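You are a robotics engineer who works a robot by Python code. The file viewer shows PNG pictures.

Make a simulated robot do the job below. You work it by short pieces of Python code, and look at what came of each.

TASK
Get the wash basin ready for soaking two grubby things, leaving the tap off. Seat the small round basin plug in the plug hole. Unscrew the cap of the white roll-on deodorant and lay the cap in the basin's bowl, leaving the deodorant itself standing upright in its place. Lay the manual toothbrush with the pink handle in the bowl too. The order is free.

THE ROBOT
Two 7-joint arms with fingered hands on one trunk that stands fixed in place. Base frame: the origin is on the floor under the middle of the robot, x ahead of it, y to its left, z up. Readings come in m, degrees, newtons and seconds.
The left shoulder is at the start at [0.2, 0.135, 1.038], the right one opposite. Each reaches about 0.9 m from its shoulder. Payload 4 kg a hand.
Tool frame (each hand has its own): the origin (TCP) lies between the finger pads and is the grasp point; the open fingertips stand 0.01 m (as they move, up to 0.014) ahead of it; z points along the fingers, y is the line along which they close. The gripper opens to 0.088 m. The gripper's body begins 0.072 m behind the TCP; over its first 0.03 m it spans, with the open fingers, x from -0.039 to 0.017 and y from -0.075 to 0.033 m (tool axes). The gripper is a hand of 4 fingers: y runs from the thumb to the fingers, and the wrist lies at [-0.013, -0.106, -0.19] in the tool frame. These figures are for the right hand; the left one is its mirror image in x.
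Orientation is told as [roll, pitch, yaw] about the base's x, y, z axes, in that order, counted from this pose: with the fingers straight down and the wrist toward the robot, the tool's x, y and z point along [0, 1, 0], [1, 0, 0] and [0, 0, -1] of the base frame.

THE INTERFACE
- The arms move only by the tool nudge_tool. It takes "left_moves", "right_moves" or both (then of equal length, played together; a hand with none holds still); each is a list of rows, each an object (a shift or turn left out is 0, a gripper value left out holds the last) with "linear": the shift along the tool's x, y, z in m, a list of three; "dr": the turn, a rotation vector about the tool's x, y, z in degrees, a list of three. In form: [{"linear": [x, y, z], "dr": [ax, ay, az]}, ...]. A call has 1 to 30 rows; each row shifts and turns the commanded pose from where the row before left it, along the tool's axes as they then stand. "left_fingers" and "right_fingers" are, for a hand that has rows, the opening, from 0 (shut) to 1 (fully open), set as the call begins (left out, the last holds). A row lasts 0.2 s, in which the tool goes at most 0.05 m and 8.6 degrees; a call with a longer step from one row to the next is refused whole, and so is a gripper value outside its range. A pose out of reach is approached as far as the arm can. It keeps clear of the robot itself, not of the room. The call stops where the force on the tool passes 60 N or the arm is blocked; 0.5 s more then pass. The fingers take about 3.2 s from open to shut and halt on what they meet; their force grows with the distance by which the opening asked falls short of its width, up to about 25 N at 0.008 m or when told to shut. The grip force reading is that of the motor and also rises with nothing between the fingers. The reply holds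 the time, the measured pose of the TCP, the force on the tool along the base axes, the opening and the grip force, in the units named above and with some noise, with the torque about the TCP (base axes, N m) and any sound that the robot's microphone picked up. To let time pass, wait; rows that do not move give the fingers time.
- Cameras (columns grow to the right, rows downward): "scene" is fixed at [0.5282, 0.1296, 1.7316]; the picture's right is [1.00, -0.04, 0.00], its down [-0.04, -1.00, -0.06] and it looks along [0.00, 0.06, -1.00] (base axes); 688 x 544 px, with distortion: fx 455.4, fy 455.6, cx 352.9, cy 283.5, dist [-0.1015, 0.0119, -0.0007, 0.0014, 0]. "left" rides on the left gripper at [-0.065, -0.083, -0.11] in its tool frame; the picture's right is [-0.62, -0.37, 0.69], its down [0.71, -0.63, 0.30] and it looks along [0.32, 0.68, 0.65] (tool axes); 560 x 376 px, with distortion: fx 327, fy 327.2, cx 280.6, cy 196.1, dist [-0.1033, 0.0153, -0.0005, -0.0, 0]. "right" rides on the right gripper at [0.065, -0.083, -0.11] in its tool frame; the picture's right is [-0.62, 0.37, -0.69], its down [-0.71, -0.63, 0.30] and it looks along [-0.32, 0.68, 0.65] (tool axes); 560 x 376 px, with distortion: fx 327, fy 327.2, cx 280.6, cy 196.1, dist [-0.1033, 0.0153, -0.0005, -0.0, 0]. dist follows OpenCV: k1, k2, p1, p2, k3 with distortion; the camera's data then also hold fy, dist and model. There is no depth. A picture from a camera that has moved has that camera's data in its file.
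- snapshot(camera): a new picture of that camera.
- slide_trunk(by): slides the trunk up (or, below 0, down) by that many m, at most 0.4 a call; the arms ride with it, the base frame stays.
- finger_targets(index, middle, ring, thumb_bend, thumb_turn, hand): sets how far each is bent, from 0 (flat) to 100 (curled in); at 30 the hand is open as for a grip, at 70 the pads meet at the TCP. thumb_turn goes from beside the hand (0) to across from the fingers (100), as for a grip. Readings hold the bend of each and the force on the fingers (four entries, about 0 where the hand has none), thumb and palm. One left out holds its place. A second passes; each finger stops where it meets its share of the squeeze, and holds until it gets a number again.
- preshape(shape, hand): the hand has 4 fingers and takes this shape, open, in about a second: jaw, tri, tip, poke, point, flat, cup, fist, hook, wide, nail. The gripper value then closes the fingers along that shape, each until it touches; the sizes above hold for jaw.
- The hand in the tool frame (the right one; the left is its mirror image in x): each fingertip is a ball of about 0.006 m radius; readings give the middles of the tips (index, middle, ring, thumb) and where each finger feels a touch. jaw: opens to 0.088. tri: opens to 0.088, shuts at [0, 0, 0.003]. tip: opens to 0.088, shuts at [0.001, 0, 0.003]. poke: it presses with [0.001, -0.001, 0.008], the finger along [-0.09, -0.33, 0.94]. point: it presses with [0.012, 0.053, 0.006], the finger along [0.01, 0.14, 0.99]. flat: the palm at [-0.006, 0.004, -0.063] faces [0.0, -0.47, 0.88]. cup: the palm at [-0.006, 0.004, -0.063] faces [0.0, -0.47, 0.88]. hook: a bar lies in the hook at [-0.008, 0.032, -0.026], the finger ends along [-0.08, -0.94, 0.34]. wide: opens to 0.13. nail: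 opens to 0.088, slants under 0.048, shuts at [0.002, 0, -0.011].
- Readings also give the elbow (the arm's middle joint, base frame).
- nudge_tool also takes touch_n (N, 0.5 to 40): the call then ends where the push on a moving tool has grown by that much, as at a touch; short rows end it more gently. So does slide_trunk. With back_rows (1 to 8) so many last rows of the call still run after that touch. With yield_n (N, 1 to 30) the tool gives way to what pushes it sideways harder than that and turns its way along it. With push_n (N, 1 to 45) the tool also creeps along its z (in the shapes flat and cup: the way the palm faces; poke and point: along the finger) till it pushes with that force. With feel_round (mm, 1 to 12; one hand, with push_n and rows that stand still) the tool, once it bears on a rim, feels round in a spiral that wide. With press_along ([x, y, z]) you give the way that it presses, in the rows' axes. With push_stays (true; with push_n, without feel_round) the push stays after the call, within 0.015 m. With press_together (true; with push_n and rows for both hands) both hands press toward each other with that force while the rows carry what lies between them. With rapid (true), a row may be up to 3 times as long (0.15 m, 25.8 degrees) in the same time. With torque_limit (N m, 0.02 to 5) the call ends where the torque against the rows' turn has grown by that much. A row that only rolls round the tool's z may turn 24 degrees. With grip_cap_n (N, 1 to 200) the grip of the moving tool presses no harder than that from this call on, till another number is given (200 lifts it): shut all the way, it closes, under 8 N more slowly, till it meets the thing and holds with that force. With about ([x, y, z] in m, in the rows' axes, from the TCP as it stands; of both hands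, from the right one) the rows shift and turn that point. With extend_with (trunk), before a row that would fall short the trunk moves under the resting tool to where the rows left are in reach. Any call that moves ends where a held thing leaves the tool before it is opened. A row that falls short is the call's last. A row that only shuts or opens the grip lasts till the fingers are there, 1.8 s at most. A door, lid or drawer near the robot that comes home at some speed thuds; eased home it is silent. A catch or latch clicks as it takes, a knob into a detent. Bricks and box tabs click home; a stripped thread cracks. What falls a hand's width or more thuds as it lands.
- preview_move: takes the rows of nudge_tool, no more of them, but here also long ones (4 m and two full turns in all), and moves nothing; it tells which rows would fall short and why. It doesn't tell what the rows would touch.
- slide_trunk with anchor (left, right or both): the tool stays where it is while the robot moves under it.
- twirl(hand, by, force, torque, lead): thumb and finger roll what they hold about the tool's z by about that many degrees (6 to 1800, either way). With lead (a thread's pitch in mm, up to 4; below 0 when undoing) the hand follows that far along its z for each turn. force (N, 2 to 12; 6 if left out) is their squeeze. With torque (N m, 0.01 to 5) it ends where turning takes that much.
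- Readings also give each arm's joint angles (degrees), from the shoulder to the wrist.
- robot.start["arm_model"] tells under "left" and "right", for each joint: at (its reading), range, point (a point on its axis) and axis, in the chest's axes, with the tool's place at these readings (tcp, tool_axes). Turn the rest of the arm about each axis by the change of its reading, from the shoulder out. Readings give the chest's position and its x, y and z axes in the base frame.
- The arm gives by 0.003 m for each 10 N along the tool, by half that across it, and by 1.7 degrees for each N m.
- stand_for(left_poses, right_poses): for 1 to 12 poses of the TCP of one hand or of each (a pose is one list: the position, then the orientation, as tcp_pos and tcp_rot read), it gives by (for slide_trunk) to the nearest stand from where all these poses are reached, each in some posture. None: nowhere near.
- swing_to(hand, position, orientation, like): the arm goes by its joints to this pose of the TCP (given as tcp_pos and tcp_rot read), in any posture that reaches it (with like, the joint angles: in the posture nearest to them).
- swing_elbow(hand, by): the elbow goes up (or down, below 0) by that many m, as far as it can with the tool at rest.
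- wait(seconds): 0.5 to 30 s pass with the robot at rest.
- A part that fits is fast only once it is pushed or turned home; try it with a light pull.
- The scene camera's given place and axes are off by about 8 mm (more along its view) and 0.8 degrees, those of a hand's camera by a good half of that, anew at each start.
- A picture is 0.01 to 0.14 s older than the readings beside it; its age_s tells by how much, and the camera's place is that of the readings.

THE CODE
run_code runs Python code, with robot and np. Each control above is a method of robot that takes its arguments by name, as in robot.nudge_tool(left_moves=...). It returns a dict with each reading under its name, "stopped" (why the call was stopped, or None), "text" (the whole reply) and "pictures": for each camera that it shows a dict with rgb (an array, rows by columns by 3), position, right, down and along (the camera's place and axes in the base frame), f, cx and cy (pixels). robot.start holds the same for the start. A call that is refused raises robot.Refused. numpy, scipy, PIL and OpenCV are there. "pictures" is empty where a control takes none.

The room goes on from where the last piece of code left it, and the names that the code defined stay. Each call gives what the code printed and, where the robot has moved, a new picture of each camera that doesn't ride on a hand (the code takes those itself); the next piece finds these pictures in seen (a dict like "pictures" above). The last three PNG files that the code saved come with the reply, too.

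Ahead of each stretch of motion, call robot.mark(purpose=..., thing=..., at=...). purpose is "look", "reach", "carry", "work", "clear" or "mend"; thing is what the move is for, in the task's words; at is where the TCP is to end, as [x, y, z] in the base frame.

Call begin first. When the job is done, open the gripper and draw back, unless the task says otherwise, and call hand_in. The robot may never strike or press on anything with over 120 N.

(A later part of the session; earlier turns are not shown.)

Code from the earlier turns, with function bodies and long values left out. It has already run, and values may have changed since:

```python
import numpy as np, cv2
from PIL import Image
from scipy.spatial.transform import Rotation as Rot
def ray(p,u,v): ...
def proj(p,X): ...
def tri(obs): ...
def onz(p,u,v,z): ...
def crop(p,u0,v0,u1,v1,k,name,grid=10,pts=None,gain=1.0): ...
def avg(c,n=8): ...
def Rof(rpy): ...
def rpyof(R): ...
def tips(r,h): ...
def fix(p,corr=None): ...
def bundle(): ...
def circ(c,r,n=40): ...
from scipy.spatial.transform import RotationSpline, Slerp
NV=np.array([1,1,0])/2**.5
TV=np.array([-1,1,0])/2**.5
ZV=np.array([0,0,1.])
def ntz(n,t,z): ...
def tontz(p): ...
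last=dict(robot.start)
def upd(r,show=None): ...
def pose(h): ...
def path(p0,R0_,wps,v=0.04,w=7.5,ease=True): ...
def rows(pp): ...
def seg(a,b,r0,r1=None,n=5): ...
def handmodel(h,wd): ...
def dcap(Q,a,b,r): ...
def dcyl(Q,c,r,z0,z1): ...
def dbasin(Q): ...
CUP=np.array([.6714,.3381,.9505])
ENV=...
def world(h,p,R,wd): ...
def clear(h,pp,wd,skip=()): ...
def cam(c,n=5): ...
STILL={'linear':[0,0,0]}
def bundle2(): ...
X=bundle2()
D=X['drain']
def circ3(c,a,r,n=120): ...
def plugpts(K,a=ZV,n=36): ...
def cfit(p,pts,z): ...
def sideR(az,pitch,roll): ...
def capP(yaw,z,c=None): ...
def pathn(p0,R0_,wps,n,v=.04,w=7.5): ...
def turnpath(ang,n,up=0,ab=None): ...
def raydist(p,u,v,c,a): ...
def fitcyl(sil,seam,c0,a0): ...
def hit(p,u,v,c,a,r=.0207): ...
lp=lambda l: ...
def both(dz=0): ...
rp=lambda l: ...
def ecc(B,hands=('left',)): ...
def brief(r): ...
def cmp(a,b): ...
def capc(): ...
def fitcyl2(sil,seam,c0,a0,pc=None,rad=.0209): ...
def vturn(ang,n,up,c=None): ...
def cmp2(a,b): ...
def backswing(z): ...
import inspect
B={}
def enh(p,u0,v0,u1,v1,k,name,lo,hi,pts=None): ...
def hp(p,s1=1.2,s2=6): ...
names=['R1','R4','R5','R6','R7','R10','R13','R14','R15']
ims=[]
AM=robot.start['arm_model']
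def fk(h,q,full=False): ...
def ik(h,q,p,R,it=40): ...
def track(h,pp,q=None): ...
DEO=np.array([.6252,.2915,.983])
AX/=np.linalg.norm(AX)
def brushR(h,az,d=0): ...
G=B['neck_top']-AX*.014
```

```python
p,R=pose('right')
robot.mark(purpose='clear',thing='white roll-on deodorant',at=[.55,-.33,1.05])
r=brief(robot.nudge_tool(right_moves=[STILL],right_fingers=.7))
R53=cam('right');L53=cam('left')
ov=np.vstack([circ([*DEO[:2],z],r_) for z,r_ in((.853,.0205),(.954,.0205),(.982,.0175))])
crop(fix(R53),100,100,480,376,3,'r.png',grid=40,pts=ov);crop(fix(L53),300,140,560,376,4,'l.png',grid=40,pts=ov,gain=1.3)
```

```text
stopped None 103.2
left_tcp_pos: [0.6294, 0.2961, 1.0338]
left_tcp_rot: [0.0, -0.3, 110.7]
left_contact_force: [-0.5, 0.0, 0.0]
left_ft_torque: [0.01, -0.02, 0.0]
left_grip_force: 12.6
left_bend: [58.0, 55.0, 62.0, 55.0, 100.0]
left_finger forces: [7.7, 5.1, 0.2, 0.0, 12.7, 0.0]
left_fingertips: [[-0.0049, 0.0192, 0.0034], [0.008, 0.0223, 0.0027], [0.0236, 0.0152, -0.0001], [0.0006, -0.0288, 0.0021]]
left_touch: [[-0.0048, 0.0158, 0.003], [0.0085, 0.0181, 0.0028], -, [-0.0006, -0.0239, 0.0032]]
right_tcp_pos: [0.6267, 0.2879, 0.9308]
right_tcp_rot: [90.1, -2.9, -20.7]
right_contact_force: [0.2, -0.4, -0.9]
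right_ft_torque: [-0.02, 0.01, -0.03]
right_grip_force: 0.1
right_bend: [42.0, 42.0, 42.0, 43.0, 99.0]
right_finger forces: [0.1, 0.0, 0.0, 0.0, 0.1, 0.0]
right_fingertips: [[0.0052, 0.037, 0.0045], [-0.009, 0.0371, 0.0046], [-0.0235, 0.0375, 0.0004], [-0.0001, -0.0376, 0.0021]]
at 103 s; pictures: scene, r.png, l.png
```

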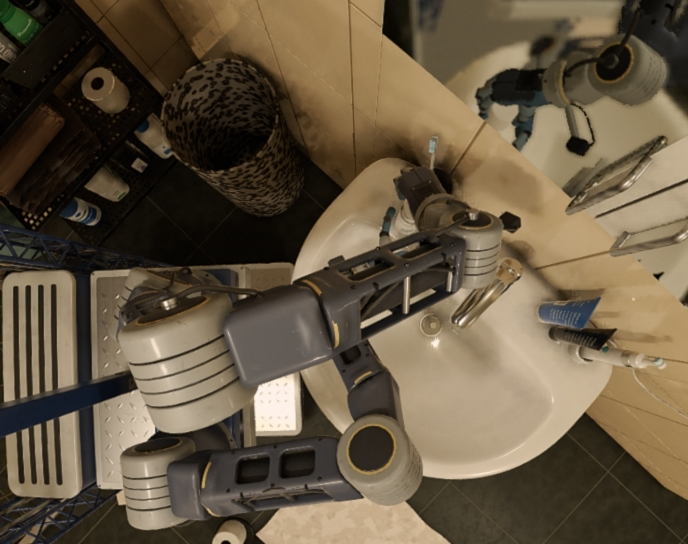

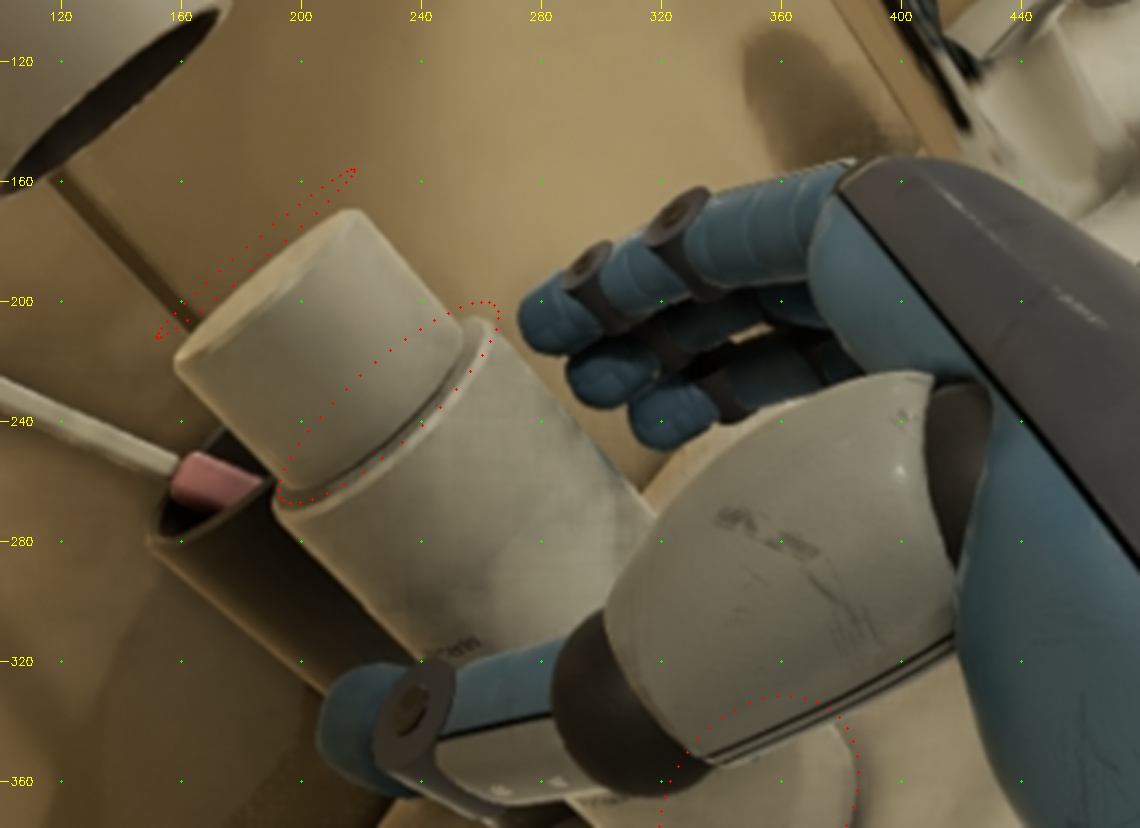

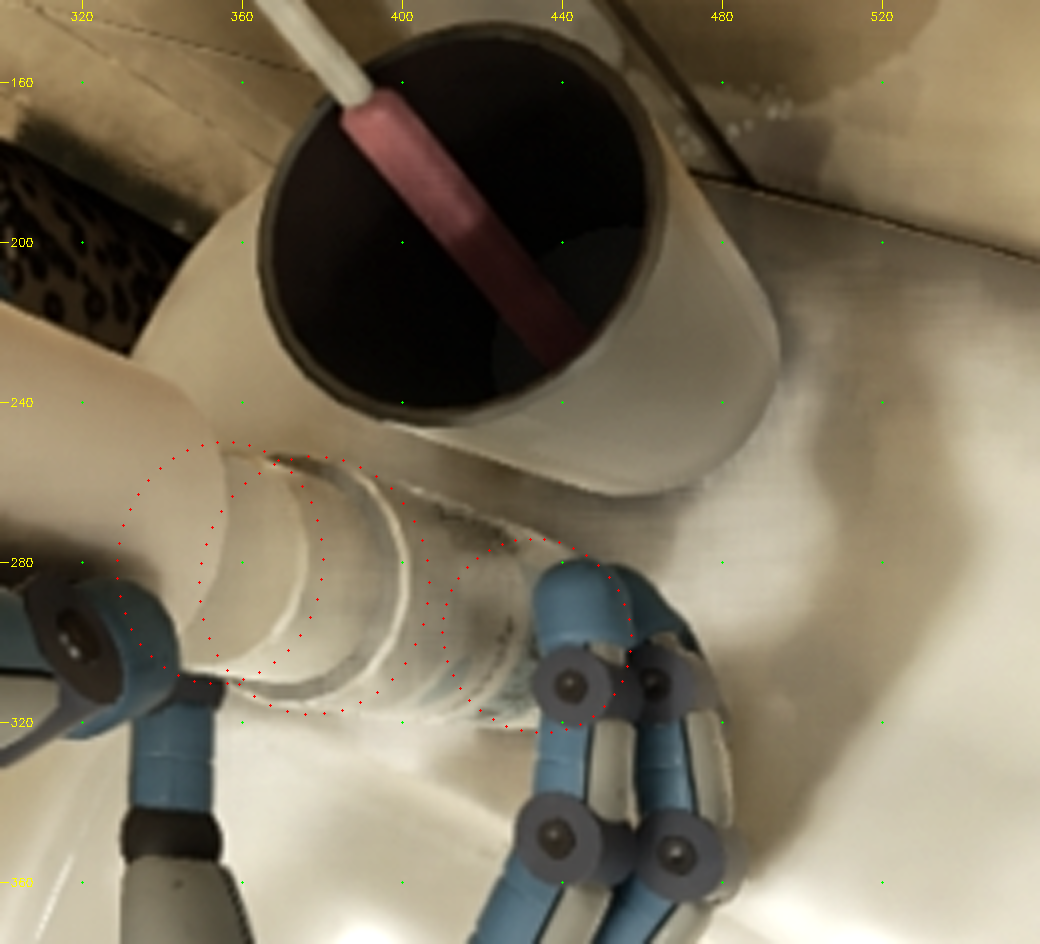

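```python
DEO=np.array([.6235,.294,.979])
def tiltR(yaw,ang,toward):
    # fingers-down pose whose up axis leans by ang toward the horizontal direction 'toward'
    d=np.array([toward[0],toward[1],0.]);d/=np.linalg.norm(d)
    return Rot.from_rotvec(np.cross(ZV,d)*np.radians(ang)).as_matrix()@Rof([0,0,yaw])
SITE=ntz(.518,-.354,.73)
RC=tiltR(50,11,D-SITE)
CAPB=np.array([.005,-.004,.0245])   # middle of the cap's mouth in the tool
pc=np.r_[SITE[:2],.775]-RC@CAPB
pl,Rl=pose('left');pr,Rr_=pose('right')
N=30;nl=21
RP=Rof([0,0,72])
sl=Slerp([0,1],Rot.from_matrix([Rr_,RP]))
wr=[(pr-Rr_[:,2]*.02,Rr_),(pr-Rr_[:,2]*.06+ZV*.004,Rr_),([.572,.12,.965],sl(.08).as_matrix()),([.555,-.1,1.02],sl(.5).as_matrix()),([.56,-.33,1.05],RP)]
ppr=pathn(pr,Rr_,wr,22);ppr+= [ppr[-1]]*(N-22)
sl2=Slerp([0,1],Rot.from_matrix([Rl,RC]))
wl=[(pl-NV*.06+ZV*.0,sl2(.22).as_matrix()),(ntz(.525,-.30,.975),sl2(.62).as_matrix()),(pc+ZV*.07,sl2(.95).as_matrix()),(pc,RC)]
ppl=[(pl,Rl)]*(N-18)+pathn(pl,Rl,wl,18)
print(clear('right',ppr,.062));print(clear('left',ppl,.04))
def armpts(h,q,p,R,wd):
    P=fk(h,q,True)[2]
    return np.vstack(list(world(h,p,R,wd).values())+[np.array(seg(P[3],P[5],.06,.05,8)),np.array(seg(P[1],P[3],.06,.06,8))])
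Ql,el=track('left',ppl);Qr,er=track('right',ppr)
for i in range(0,N+1,2):
    a=armpts('left',Ql[i],*ppl[i],.04);b=armpts('right',Qr[i],*ppr[i],.06)
    d=(np.linalg.norm(a[:,None,:3]-b[None,:,:3],axis=2)-a[:,None,3]-b[None,:,3]).min()
    print(i,round(d,3),Ql[i].round(),Qr[i].round(),ppl[i][0].round(3),ppr[i][0].round(3))
print(el,er)
for rr in (rows(ppl),rows(ppr)): print(max(np.linalg.norm(x['linear']) for x in rr),max(np.linalg.norm(x['dr']) for x in rr))
print(robot.preview_move(left_moves=rows(ppl),right_moves=rows(ppr))['text'])
```

```text
{'wall': (0.093, 'fing', 0), 'deo': (0.004, 'thumb', 0), 'cup': (0.02, 'fing', 0), 'tap': (0.062, 'fing', 4), 'handles': (0.267, 'fing', 0), 'brush': (0.074, 'fing', 0), 'basin': (0.016, 'wrist', 2)}
{'wall': (0.054, 'cam', 0), 'deo': (0.045, 'fing', 0), 'cup': (0.074, 'fing', 12), 'tap': (0.017, 'palm', 27), 'handles': (0.044, 'cam', 12), 'brush': (0.067, 'fing', 0), 'basin': (0.041, 'fing', 30)}
0 0.083 [-22.  26. -39. 100. -23.  66. 107.] [ -5.  72.  52. 120.  -6. -89.  39.] [0.629 0.296 1.034] [0.627 0.288 0.931]
2 0.088 [-22.  26. -39. 100. -23.  66. 107.] [  1.  70.  50. 130.  -9. -94.  41.] [0.629 0.296 1.034] [0.607 0.236 0.934]
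4 0.122 [-22.  26. -39. 100. -23.  66. 107.] [ 10.  62.  46. 143. -16. -93.  41.] [0.629 0.296 1.034] [0.584 0.166 0.951]
6 0.148 [-22.  26. -39. 100. -23.  66. 107.] [ 22.  51.  41. 146. -29. -85.  43.] [0.629 0.296 1.034] [0.567 0.098 0.972]
8 0.148 [-22.  26. -39. 100. -23.  66. 107.] [ 36.  36.  35. 146. -51. -71.  51.] [0.629 0.296 1.034] [0.559 0.033 0.99 ]
10 0.148 [-22.  26. -39. 100. -23.  66. 107.] [ 46.  27.  31. 146. -76. -64.  63.] [0.629 0.296 1.034] [ 0.555 -0.028  1.005]
12 0.148 [-22.  26. -39. 100. -23.  66. 107.] [ 51.  21.  27. 137. -98. -65.  71.] [0.629 0.296 1.034] [ 0.555 -0.086  1.017]
14 0.148 [-27.  20. -39. 107. -28.  63. 107.] [  53.   19.   24.  127. -114.  -68.   75.] [0.606 0.276 1.036] [ 0.556 -0.142  1.027]
16 0.149 [-32.  15. -37. 115. -33.  61. 108.] [  55.   19.   22.  118. -127.  -72.   74.] [0.582 0.246 1.032] [ 0.557 -0.196  1.035]
18 0.148 [-36.  13. -35. 120. -36.  58. 108.] [  55.   20.   21.  110. -138.  -75.   70.] [0.573 0.21  1.016] [ 0.558 -0.25   1.042]
20 0.146 [-38.  15. -32. 122. -38.  54. 108.] [  56.   20.   19.  103. -147.  -76.   64.] [0.577 0.174 0.991] [ 0.559 -0.302  1.047]
22 0.143 [-39.  20. -29. 122. -38.  47. 106.] [  56.   21.   19.  100. -151.  -76.   59.] [0.592 0.145 0.957] [ 0.56 -0.33  1.05]
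24 0.139 [-38.  27. -27. 121. -40.  40. 105.] [  56.   21.   19.  100. -151.  -76.   59.] [0.612 0.125 0.916] [ 0.56 -0.33  1.05]
26 0.133 [-38.  34. -26. 121. -44.  32. 104.] [  56.   21.   19.  100. -151.  -76.   59.] [0.627 0.114 0.871] [ 0.56 -0.33  1.05]
28 0.124 [-39.  41. -28. 121. -47.  24. 109.] [  56.   21.   19.  100. -151.  -76.   59.] [0.629 0.113 0.823] [ 0.56 -0.33  1.05]
30 0.117 [-40.  46. -29. 121. -49.  20. 112.] [  56.   21.   19.  100. -151.  -76.   59.] [0.627 0.114 0.798] [ 0.56 -0.33  1.05]
0.00016121503792644406 0.05727500907253181
0.024771299845615963 4.507024708009244
0.037837579070132694 7.018701421959541
left hand would fall short: row 27, 28, 29, 30 (row 27: the arm would meet the other arm; short by 0.003 m and 0.0 degrees; the last pose is in reach with the trunk moved by -0.15 m; with extend_with the robot looks for a place from which the rows are in reach)
right hand would fall short: row 5, 6, 7, 8, 9, 10, 11, 12, 13, 14, 15, 16, 17, 18, 19, 20, 21, 22 (row 5: joint 4 at its end (1 is at the shoulder); short by 0.012 m and 1.0 degrees; another posture of the arm reaches the last pose; with extend_with the robot looks for a place from which the rows are in reach)
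left fingertips at the last pose, as now bent (base frame): [[0.645, 0.127, 0.793], [0.635, 0.137, 0.795], [0.621, 0.14, 0.801], [0.61, 0.092, 0.797]]
right fingertips at the last pose, as now bent (base frame): [[0.567, -0.294, 1.046], [0.581, -0.298, 1.046], [0.594, -0.303, 1.05], [0.549, -0.367, 1.048]]
at 103 s; pictures: scene
```

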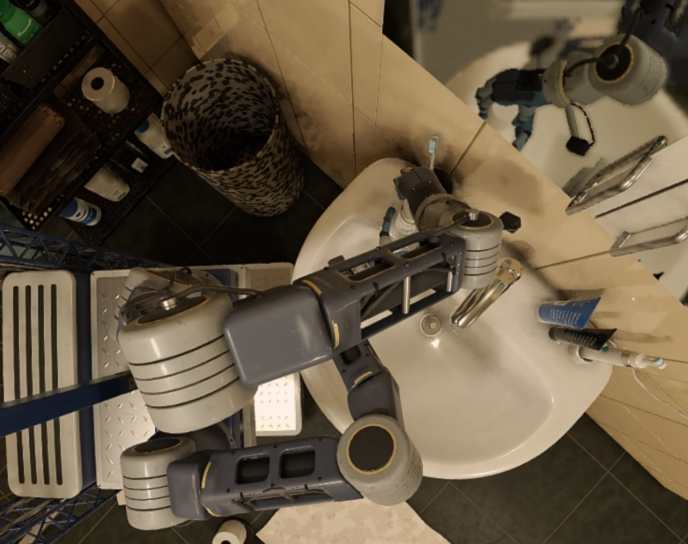

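```python
SITE=ntz(.513,-.353,.73)
RC=tiltR(20,11,D-SITE)
pc=np.r_[SITE[:2],.775]-RC@CAPB
RP=Rof([0,0,70])
sl=Slerp([0,1],Rot.from_matrix([sideR(88,14,6),RP]))
wr=[(pr-Rr_[:,2]*.02,Rr_),(pr-Rr_[:,2]*.055+ZV*.003,sideR(73,3,3)),([.592,.14,.945],sl(0).as_matrix()),([.585,-.03,.975],sl(.4).as_matrix()),([.57,-.2,1.01],sl(.78).as_matrix()),([.55,-.33,1.04],RP)]
ppr=pathn(pr,Rr_,wr,22);ppr+= [ppr[-1]]*(N-22)
sl2=Slerp([0,1],Rot.from_matrix([Rl,RC]))
wl=[(pl-NV*.06+ZV*.0,sl2(.22).as_matrix()),(ntz(.52,-.285,.975),sl2(.62).as_matrix()),(pc+ZV*.07+TV*.014-NV*.008,sl2(.93).as_matrix()),(pc,RC)]
ppl=[(pl,Rl)]*(N-18)+pathn(pl,Rl,wl,18)
print(clear('right',ppr,.062));print(clear('left',ppl,.04))
Ql,el=track('left',ppl);Qr,er=track('right',ppr)
for i in range(0,N+1,2):
    a=armpts('left',Ql[i],*ppl[i],.04);b=armpts('right',Qr[i],*ppr[i],.06)
    d=(np.linalg.norm(a[:,None,:3]-b[None,:,:3],axis=2)-a[:,None,3]-b[None,:,3]).min()
    print(i,round(d,3),Ql[i].round(),Qr[i].round(),ppl[i][0].round(3),ppr[i][0].round(3))
print(el,er,[ (Rr_.T@(ppr[i][0]-pr)).round(4) for i in range(4)])
for rr in (rows(ppl),rows(ppr)): print(max(np.linalg.norm(x['linear']) for x in rr),max(np.linalg.norm(x['dr']) for x in rr))
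print(robot.preview_move(left_moves=rows(ppl),right_moves=rows(ppr))['text'])
```

```text
{'wall': (0.093, 'fing', 0), 'deo': (0.004, 'thumb', 0), 'cup': (0.02, 'fing', 0), 'tap': (0.041, 'fing', 5), 'handles': (0.267, 'fing', 0), 'brush': (0.074, 'fing', 0), 'basin': (0.016, 'wrist', 1)}
{'wall': (0.054, 'cam', 0), 'deo': (0.045, 'fing', 0), 'cup': (0.074, 'fing', 12), 'tap': (0.028, 'palm', 28), 'handles': (0.044, 'cam', 12), 'brush': (0.067, 'fing', 0), 'basin': (0.04, 'fing', 30)}
0 0.083 [-22.  26. -39. 100. -23.  66. 107.] [ -5.  72.  52. 120.  -6. -89.  39.] [0.629 0.296 1.034] [0.627 0.288 0.931]
2 0.086 [-22.  26. -39. 100. -23.  66. 107.] [  2.  68.  50. 130.  -9. -88.  40.] [0.629 0.296 1.034] [0.609 0.24  0.933]
4 0.114 [-22.  26. -39. 100. -23.  66. 107.] [ 14.  58.  45. 139. -22. -75.  43.] [0.629 0.296 1.034] [0.595 0.176 0.941]
6 0.148 [-22.  26. -39. 100. -23.  66. 107.] [ 26.  49.  42. 141. -40. -60.  49.] [0.629 0.296 1.034] [0.591 0.114 0.949]
8 0.148 [-22.  26. -39. 100. -23.  66. 107.] [ 36.  41.  41. 139. -61. -51.  57.] [0.629 0.296 1.034] [0.588 0.058 0.958]
10 0.148 [-22.  26. -39. 100. -23.  66. 107.] [ 44.  35.  40. 135. -83. -47.  67.] [0.629 0.296 1.034] [0.586 0.004 0.968]
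12 0.148 [-22.  26. -39. 100. -23.  66. 107.] [  49.   29.   37.  130. -104.  -49.   76.] [0.629 0.296 1.034] [ 0.584 -0.05   0.979]
14 0.148 [-26.  20. -38. 107. -28.  62. 106.] [  51.   25.   34.  124. -119.  -55.   79.] [0.609 0.278 1.035] [ 0.58  -0.107  0.99 ]
16 0.15 [-31.  13. -37. 116. -35.  58. 104.] [  54.   22.   31.  119. -132.  -60.   77.] [0.586 0.252 1.033] [ 0.574 -0.167  1.003]
18 0.15 [-34.   9. -35. 123. -40.  53. 102.] [  57.   21.   28.  113. -141.  -66.   72.] [0.571 0.225 1.023] [ 0.566 -0.23   1.017]
20 0.15 [-36.   7. -33. 128. -43.  47.  99.] [  61.   20.   26.  107. -149.  -71.   65.] [0.565 0.196 1.004] [ 0.556 -0.295  1.032]
22 0.149 [-37.  10. -31. 131. -46.  39.  96.] [  62.   20.   25.  103. -152.  -73.   60.] [0.569 0.166 0.975] [ 0.55 -0.33  1.04]
24 0.146 [-37.  16. -29. 132. -50.  28.  94.] [  62.   20.   25.  103. -152.  -73.   60.] [0.583 0.138 0.937] [ 0.55 -0.33  1.04]
26 0.141 [-38.  24. -30. 132. -59.  15.  96.] [  62.   20.   25.  103. -152.  -73.   60.] [0.6   0.117 0.89 ] [ 0.55 -0.33  1.04]
28 0.105 [-49.  42. -46. 130. -68.  -6. 106.] [  62.   20.   25.  103. -152.  -73.   60.] [0.615 0.109 0.831] [ 0.55 -0.33  1.04]
30 0.077 [-53.  52. -51. 129. -62. -17. 103.] [  62.   20.   25.  103. -152.  -73.   60.] [0.622 0.108 0.798] [ 0.55 -0.33  1.04]
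7.932988314072902e-05 8.360862353628825e-05 [array([0., 0., 0.]), array([-0.0001,  0.    , -0.017 ]), array([ 0.0025, -0.    , -0.0508]), array([ 0.0061,  0.0034, -0.0839])]
0.03131476510175429 5.939924903618883
0.03427620512188696 6.358621278370256
every row is in reach
left fingertips at the last pose, as now bent (base frame): [[0.643, 0.111, 0.791], [0.64, 0.125, 0.792], [0.629, 0.135, 0.798], [0.596, 0.098, 0.799]]
right fingertips at the last pose, as now bent (base frame): [[0.559, -0.294, 1.036], [0.572, -0.299, 1.036], [0.585, -0.304, 1.04], [0.538, -0.367, 1.038]]
at 103 s; pictures: scene
```

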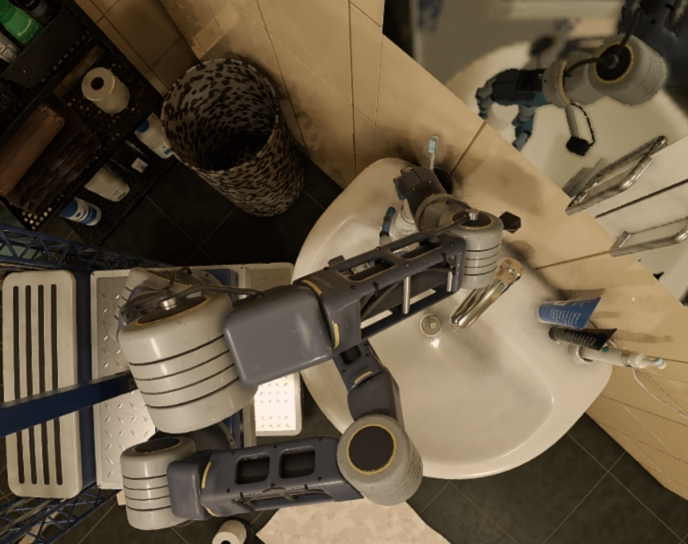

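```python
ppr=pathn(pr,Rr_,wr,20)
ppr=[ppr[0],(pr-Rr_[:,2]*.006,Rr_)]+ppr[1:]
robot.mark(purpose='clear',thing='white roll-on deodorant',at=[.55,-.33,1.04])
r=upd(robot.nudge_tool(right_moves=rows(ppr)),'right')
R54=cam('right');L54=cam('left')
crop(fix(R54),0,0,560,376,2,'r.png',grid=40);crop(fix(L54),0,0,560,376,2,'l.png',grid=40)
```

```text
stopped: None | t 108.4
right_tcp_pos: [0.5492, -0.3294, 1.0393]
right_tcp_rot: [-0.1, -0.1, 69.8]
right_contact_force: [-0.1, -0.3, 0.3]
right_ft_torque: [0.0, -0.01, -0.01]
right_width: 0.0612
right_grip_force: 0.0
right_shape: jaw
right_bend: [42.0, 42.0, 42.0, 43.0, 99.0]
right_finger forces: [0.0, 0.1, 0.0, 0.0, 0.0, 0.0]
right_fingertips: [[0.0052, 0.037, 0.0045], [-0.009, 0.0371, 0.0046], [-0.0235, 0.0375, 0.0004], [-0.0001, -0.0376, 0.0021]]
right_joint angles: [61.2, 19.7, 23.0, 103.4, -151.4, -73.4, 59.5]
right_elbow: [0.2858, -0.2618, 1.3662]
right joints allow a turn about the tool's z of: [90.0, -150.0]
right joints allow a turn about the tool's z of: [90.0, -150.0]
chest position: [0.2007, 0.0, 1.0372]
at 108 s; pictures: scene, r.png, l.png
```

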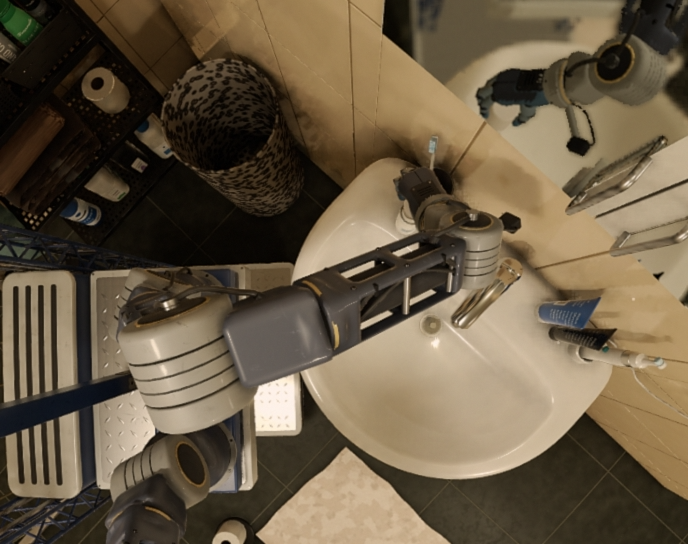

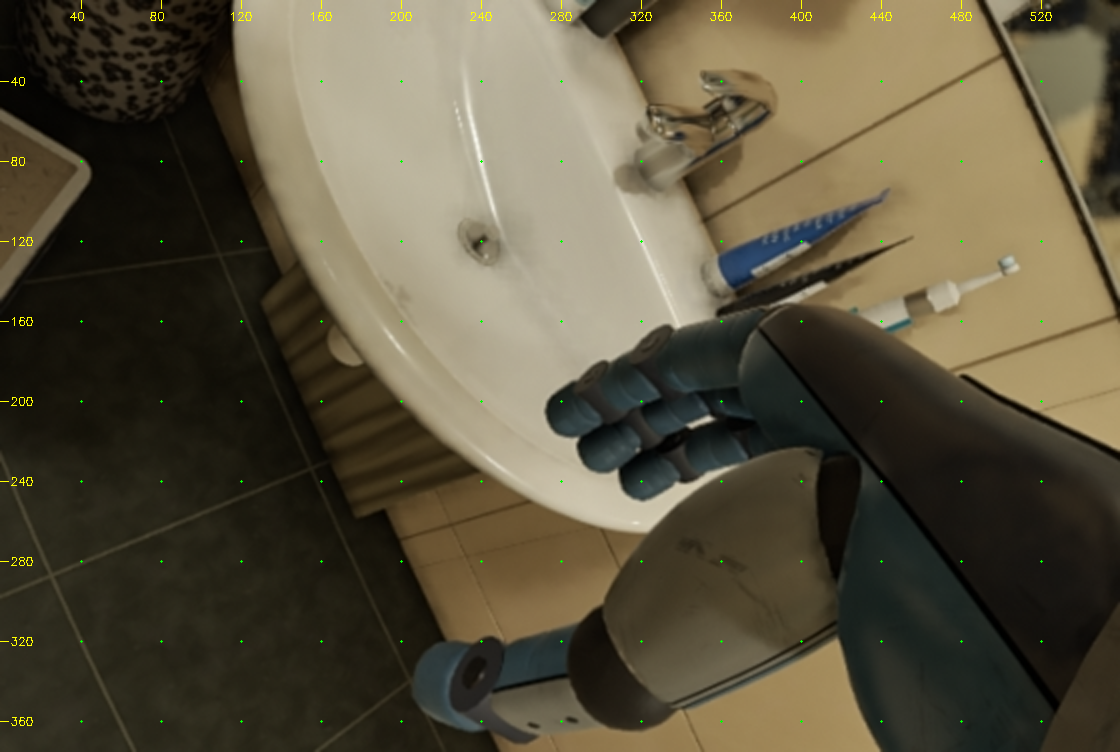

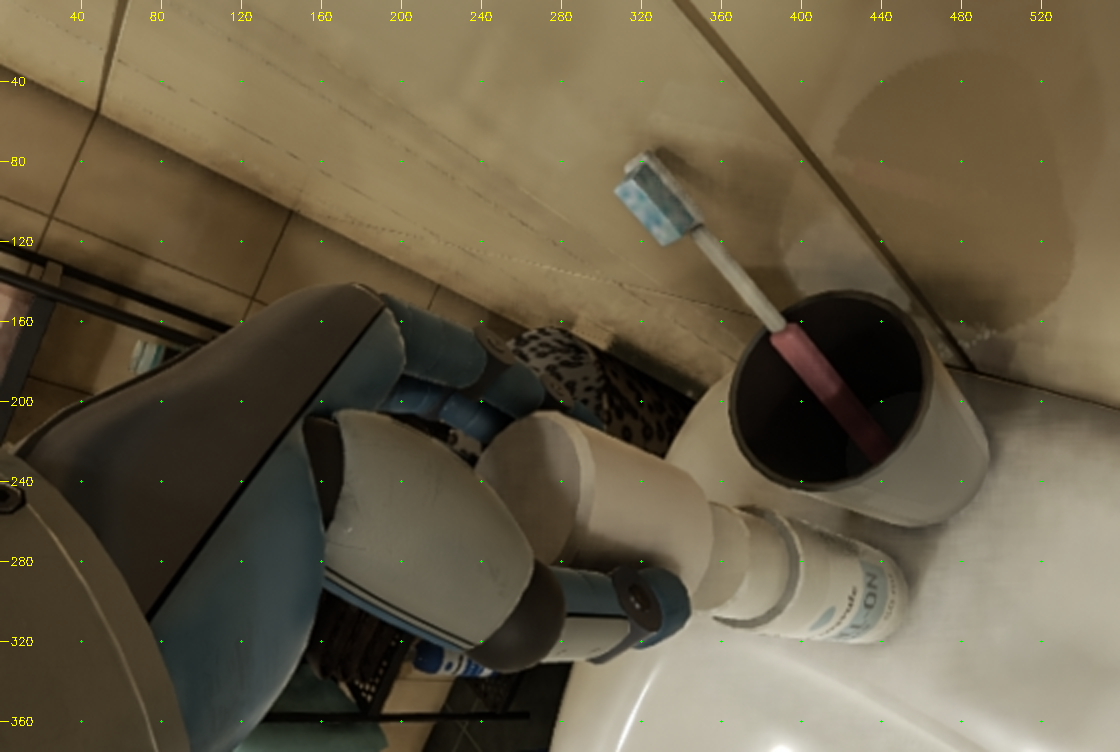

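```python
pl,Rl=pose('left')
ppl=pathn(pl,Rl,wl,17)
pv=robot.preview_move(left_moves=rows(ppl));print(pv['text'])
if pv['text'].startswith('every'):
    robot.mark(purpose='carry',thing='cap of the roll-on deodorant',at=(pc-ZV*.048).round(4).tolist())
    r=upd(robot.nudge_tool(left_moves=rows(ppl)),'left')
    R55=cam('right');L55=cam('left');S55=cam('scene')
    crop(fix(R55),140,20,340,180,5,'r.png',grid=10);crop(fix(L55),0,0,560,376,2,'l.png',grid=40)
```

```text
every row is in reach
left fingertips at the last pose, as now bent (base frame): [[0.643, 0.112, 0.79], [0.64, 0.125, 0.792], [0.63, 0.136, 0.798], [0.596, 0.098, 0.799]]
stopped: None | t 112.9
left_tcp_pos: [0.6241, 0.1093, 0.7965]
left_tcp_rot: [7.4, 8.0, 20.5]
left_contact_force: [0.1, 0.4, -0.7]
left_ft_torque: [-0.01, -0.01, -0.01]
left_width: 0.0334
left_grip_force: 13.0
left_shape: jaw
left_bend: [58.0, 55.0, 62.0, 55.0, 100.0]
left_finger forces: [7.6, 5.4, 0.3, 0.0, 13.0, 0.0]
left_fingertips: [[-0.0049, 0.0192, 0.0034], [0.008, 0.0223, 0.0027], [0.0236, 0.0152, -0.0001], [0.0008, -0.0295, 0.0015]]
left_touch: [[-0.0039, 0.0163, 0.003], [0.0093, 0.0186, 0.0023], -, [0.0005, -0.025, 0.0027]]
left_joint angles: [-52.5, 52.3, -51.3, 129.0, -60.6, -16.5, 101.5]
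left_elbow: [0.4042, -0.0879, 1.2397]
left joints allow a turn about the tool's z of: [360.0, -190.0]
left joints allow a turn about the tool's z of: [360.0, -190.0]
chest position: [0.2007, -0.0002, 1.0372]
at 113 s; pictures: scene, r.png, l.png
```

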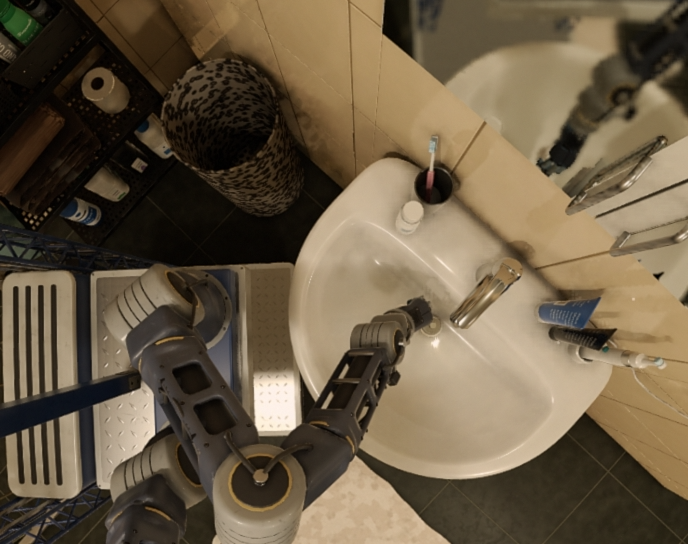

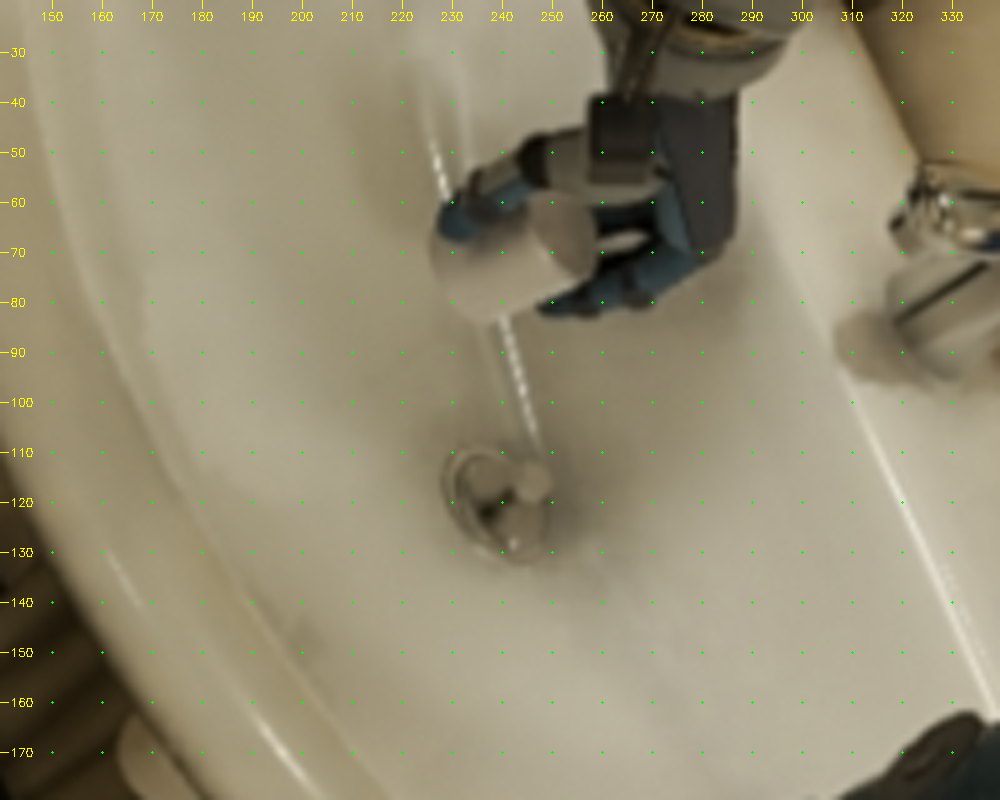

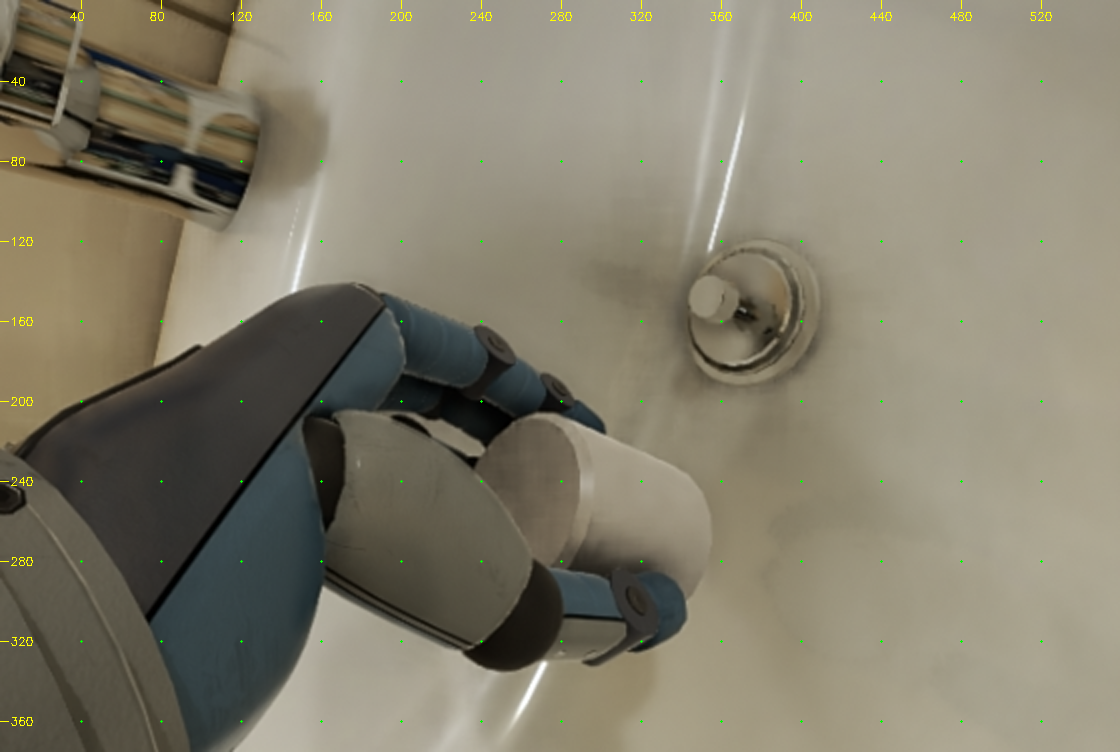

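```python
p,R=pose('left')
pp=[(p-ZV*z,R) for z in np.r_[np.arange(0,.0301,.005),np.arange(.034,.0625,.004)]]
print(clear('left',pp,.04))
pv=robot.preview_move(left_moves=rows(pp));print(pv['text'])
if pv['text'].startswith('every'):
    r=brief(robot.nudge_tool(left_moves=rows(pp),touch_n=2))
    R56=cam('right');L56=cam('left');S56=cam('scene')
    crop(fix(R56),170,40,290,150,8,'r.png',grid=10);crop(fix(L56),200,60,500,376,3,'l.png',grid=40)
    p,R=pose('left');print(tontz(p+R@CAPB))
```

```text
{'wall': (0.194, 'fing', 14), 'deo': (0.124, 'fing', 0), 'cup': (0.154, 'fing', 0), 'tap': (0.035, 'palm', 0), 'handles': (0.284, 'wrist', 0), 'brush': (0.226, 'palm', 0), 'basin': (0.004, 'thumb', 14)}
every row is in reach
left fingertips at the last pose, as now bent (base frame): [[0.643, 0.112, 0.729], [0.64, 0.126, 0.73], [0.63, 0.136, 0.736], [0.596, 0.101, 0.737]]
stopped stopped in row 14 (left hand): the force on the tool changed by as much as was asked; the commanded pose now lies on the row's line, as far along as the tool got 116.3
left_tcp_pos: [0.6234, 0.1106, 0.7414]
left_tcp_rot: [7.5, 7.9, 20.4]
left_contact_force: [-0.4, 0.1, 0.2]
left_ft_torque: [-0.01, 0.0, 0.02]
left_grip_force: 12.8
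left_bend: [58.0, 56.0, 62.0, 55.0, 100.0]
left_finger forces: [7.8, 4.8, 0.0, 0.1, 12.8, 0.1]
left_fingertips: [[-0.0049, 0.0189, 0.0029], [0.008, 0.0223, 0.0027], [0.0236, 0.0152, -0.0001], [0.0, -0.0293, 0.0012]]
left_touch: [[-0.0041, 0.0164, 0.0026], [0.0088, 0.018, 0.0037], -, [-0.0011, -0.0247, 0.0019]]
right_tcp_pos: [0.5495, -0.3301, 1.0409]
right_tcp_rot: [-0.1, -0.1, 69.8]
right_contact_force: [-1.2, -1.0, 1.0]
right_ft_torque: [0.0, 0.01, -0.01]
right_grip_force: 0.1
right_bend: [42.0, 42.0, 42.0, 43.0, 99.0]
right_finger forces: [0.0, 0.1, 0.0, 0.1, 0.0, 0.0]
right_fingertips: [[0.0052, 0.037, 0.0045], [-0.009, 0.0371, 0.0046], [-0.0235, 0.0375, 0.0004], [-0.0001, -0.0376, 0.0021]]
stopped in row 14 (left hand): the force on the tool changed by as much as was asked; the commanded pose now lies on the row's line, as far along as the tool got
[ 0.5159 -0.3522  0.7185]
at 116 s; pictures: scene, r.png, l.png
```

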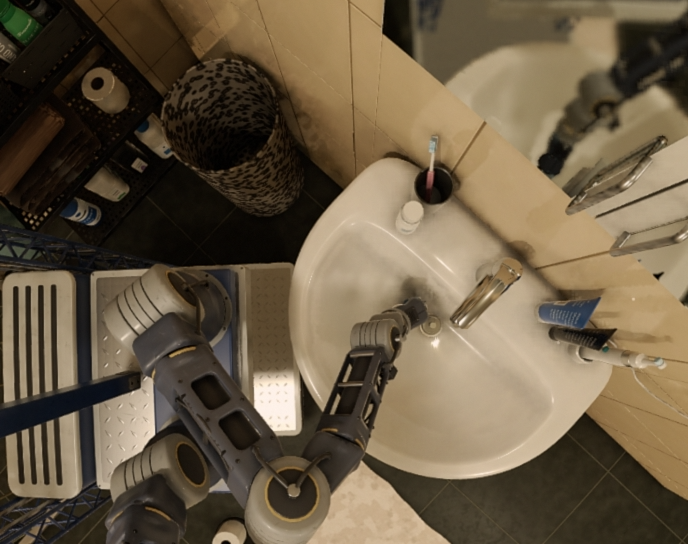

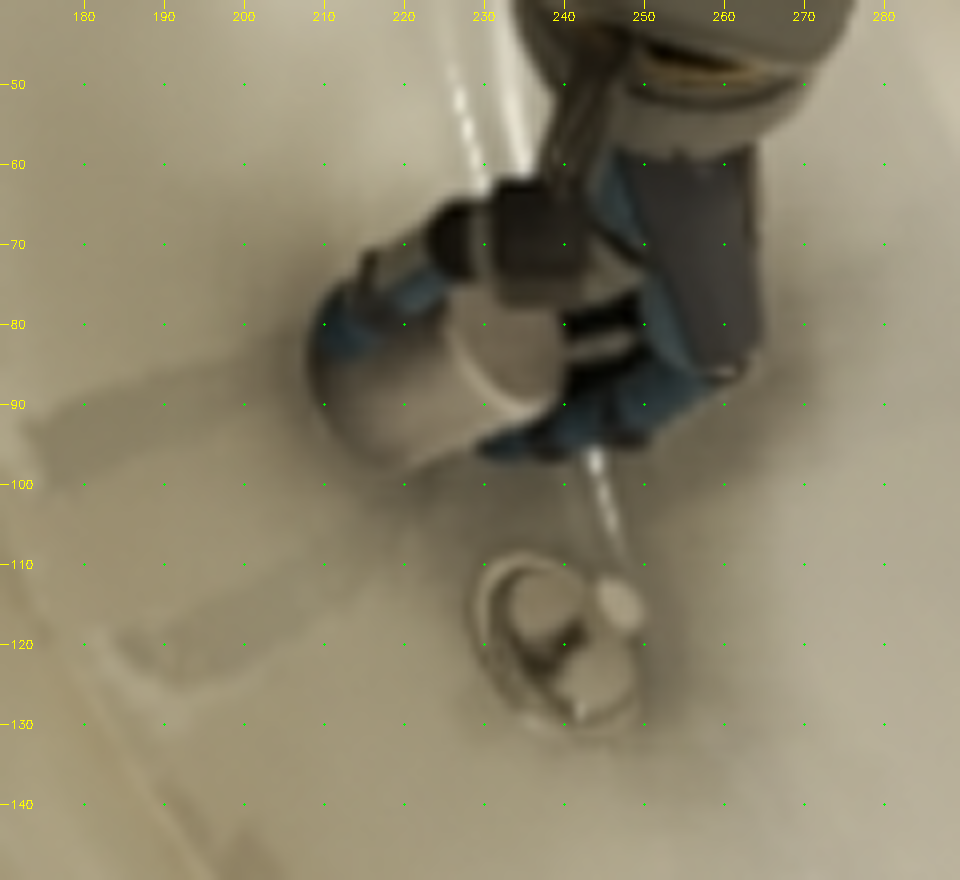

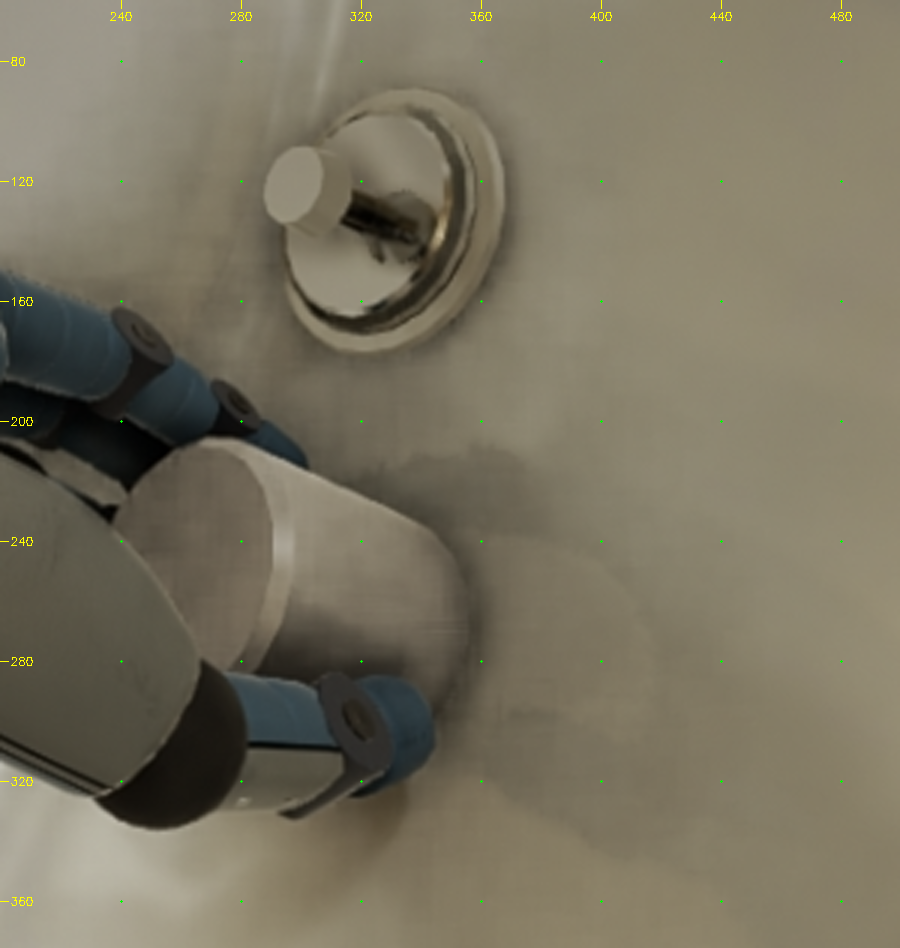

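```python
p,R=pose('left')
robot.mark(purpose='clear',thing='cap of the roll-on deodorant',at=(p-R[:,2]*.05).round(4).tolist())
r=upd(robot.nudge_tool(left_moves=[STILL],left_fingers=.66),'left')
R57=cam('right');L57=cam('left')
crop(fix(R57),170,40,290,150,8,'r.png',grid=10);crop(fix(L57),200,60,500,376,3,'l.png',grid=40)
```

```text
stopped: None | t 117.5
left_tcp_pos: [0.6231, 0.1104, 0.7414]
left_tcp_rot: [7.5, 8.0, 20.5]
left_contact_force: [-1.0, 0.0, 0.5]
left_mean force: [-0.1, -0.01, 0.39]
left_ft_torque: [-0.02, 0.02, -0.01]
left_width: 0.0583
left_grip_force: 0.0
left_shape: jaw
left_bend: [43.0, 43.0, 44.0, 44.0, 99.0]
left_finger forces: [0.0, 0.0, 0.0, 0.0, 0.1, 0.0]
left_fingertips: [[-0.0042, 0.0353, 0.0039], [0.0087, 0.0354, 0.0044], [0.0234, 0.0348, 0.0011], [0.0, -0.0365, 0.0018]]
left_joint angles: [-53.8, 65.2, -51.9, 127.3, -50.2, -24.9, 99.4]
left_elbow: [0.4235, -0.1175, 1.1699]
left joints allow a turn about the tool's z of: [360.0, -190.0]
left joints allow a turn about the tool's z of: [360.0, -190.0]
chest position: [0.2007, -0.0002, 1.0372]
at 118 s; pictures: scene, r.png, l.png
```

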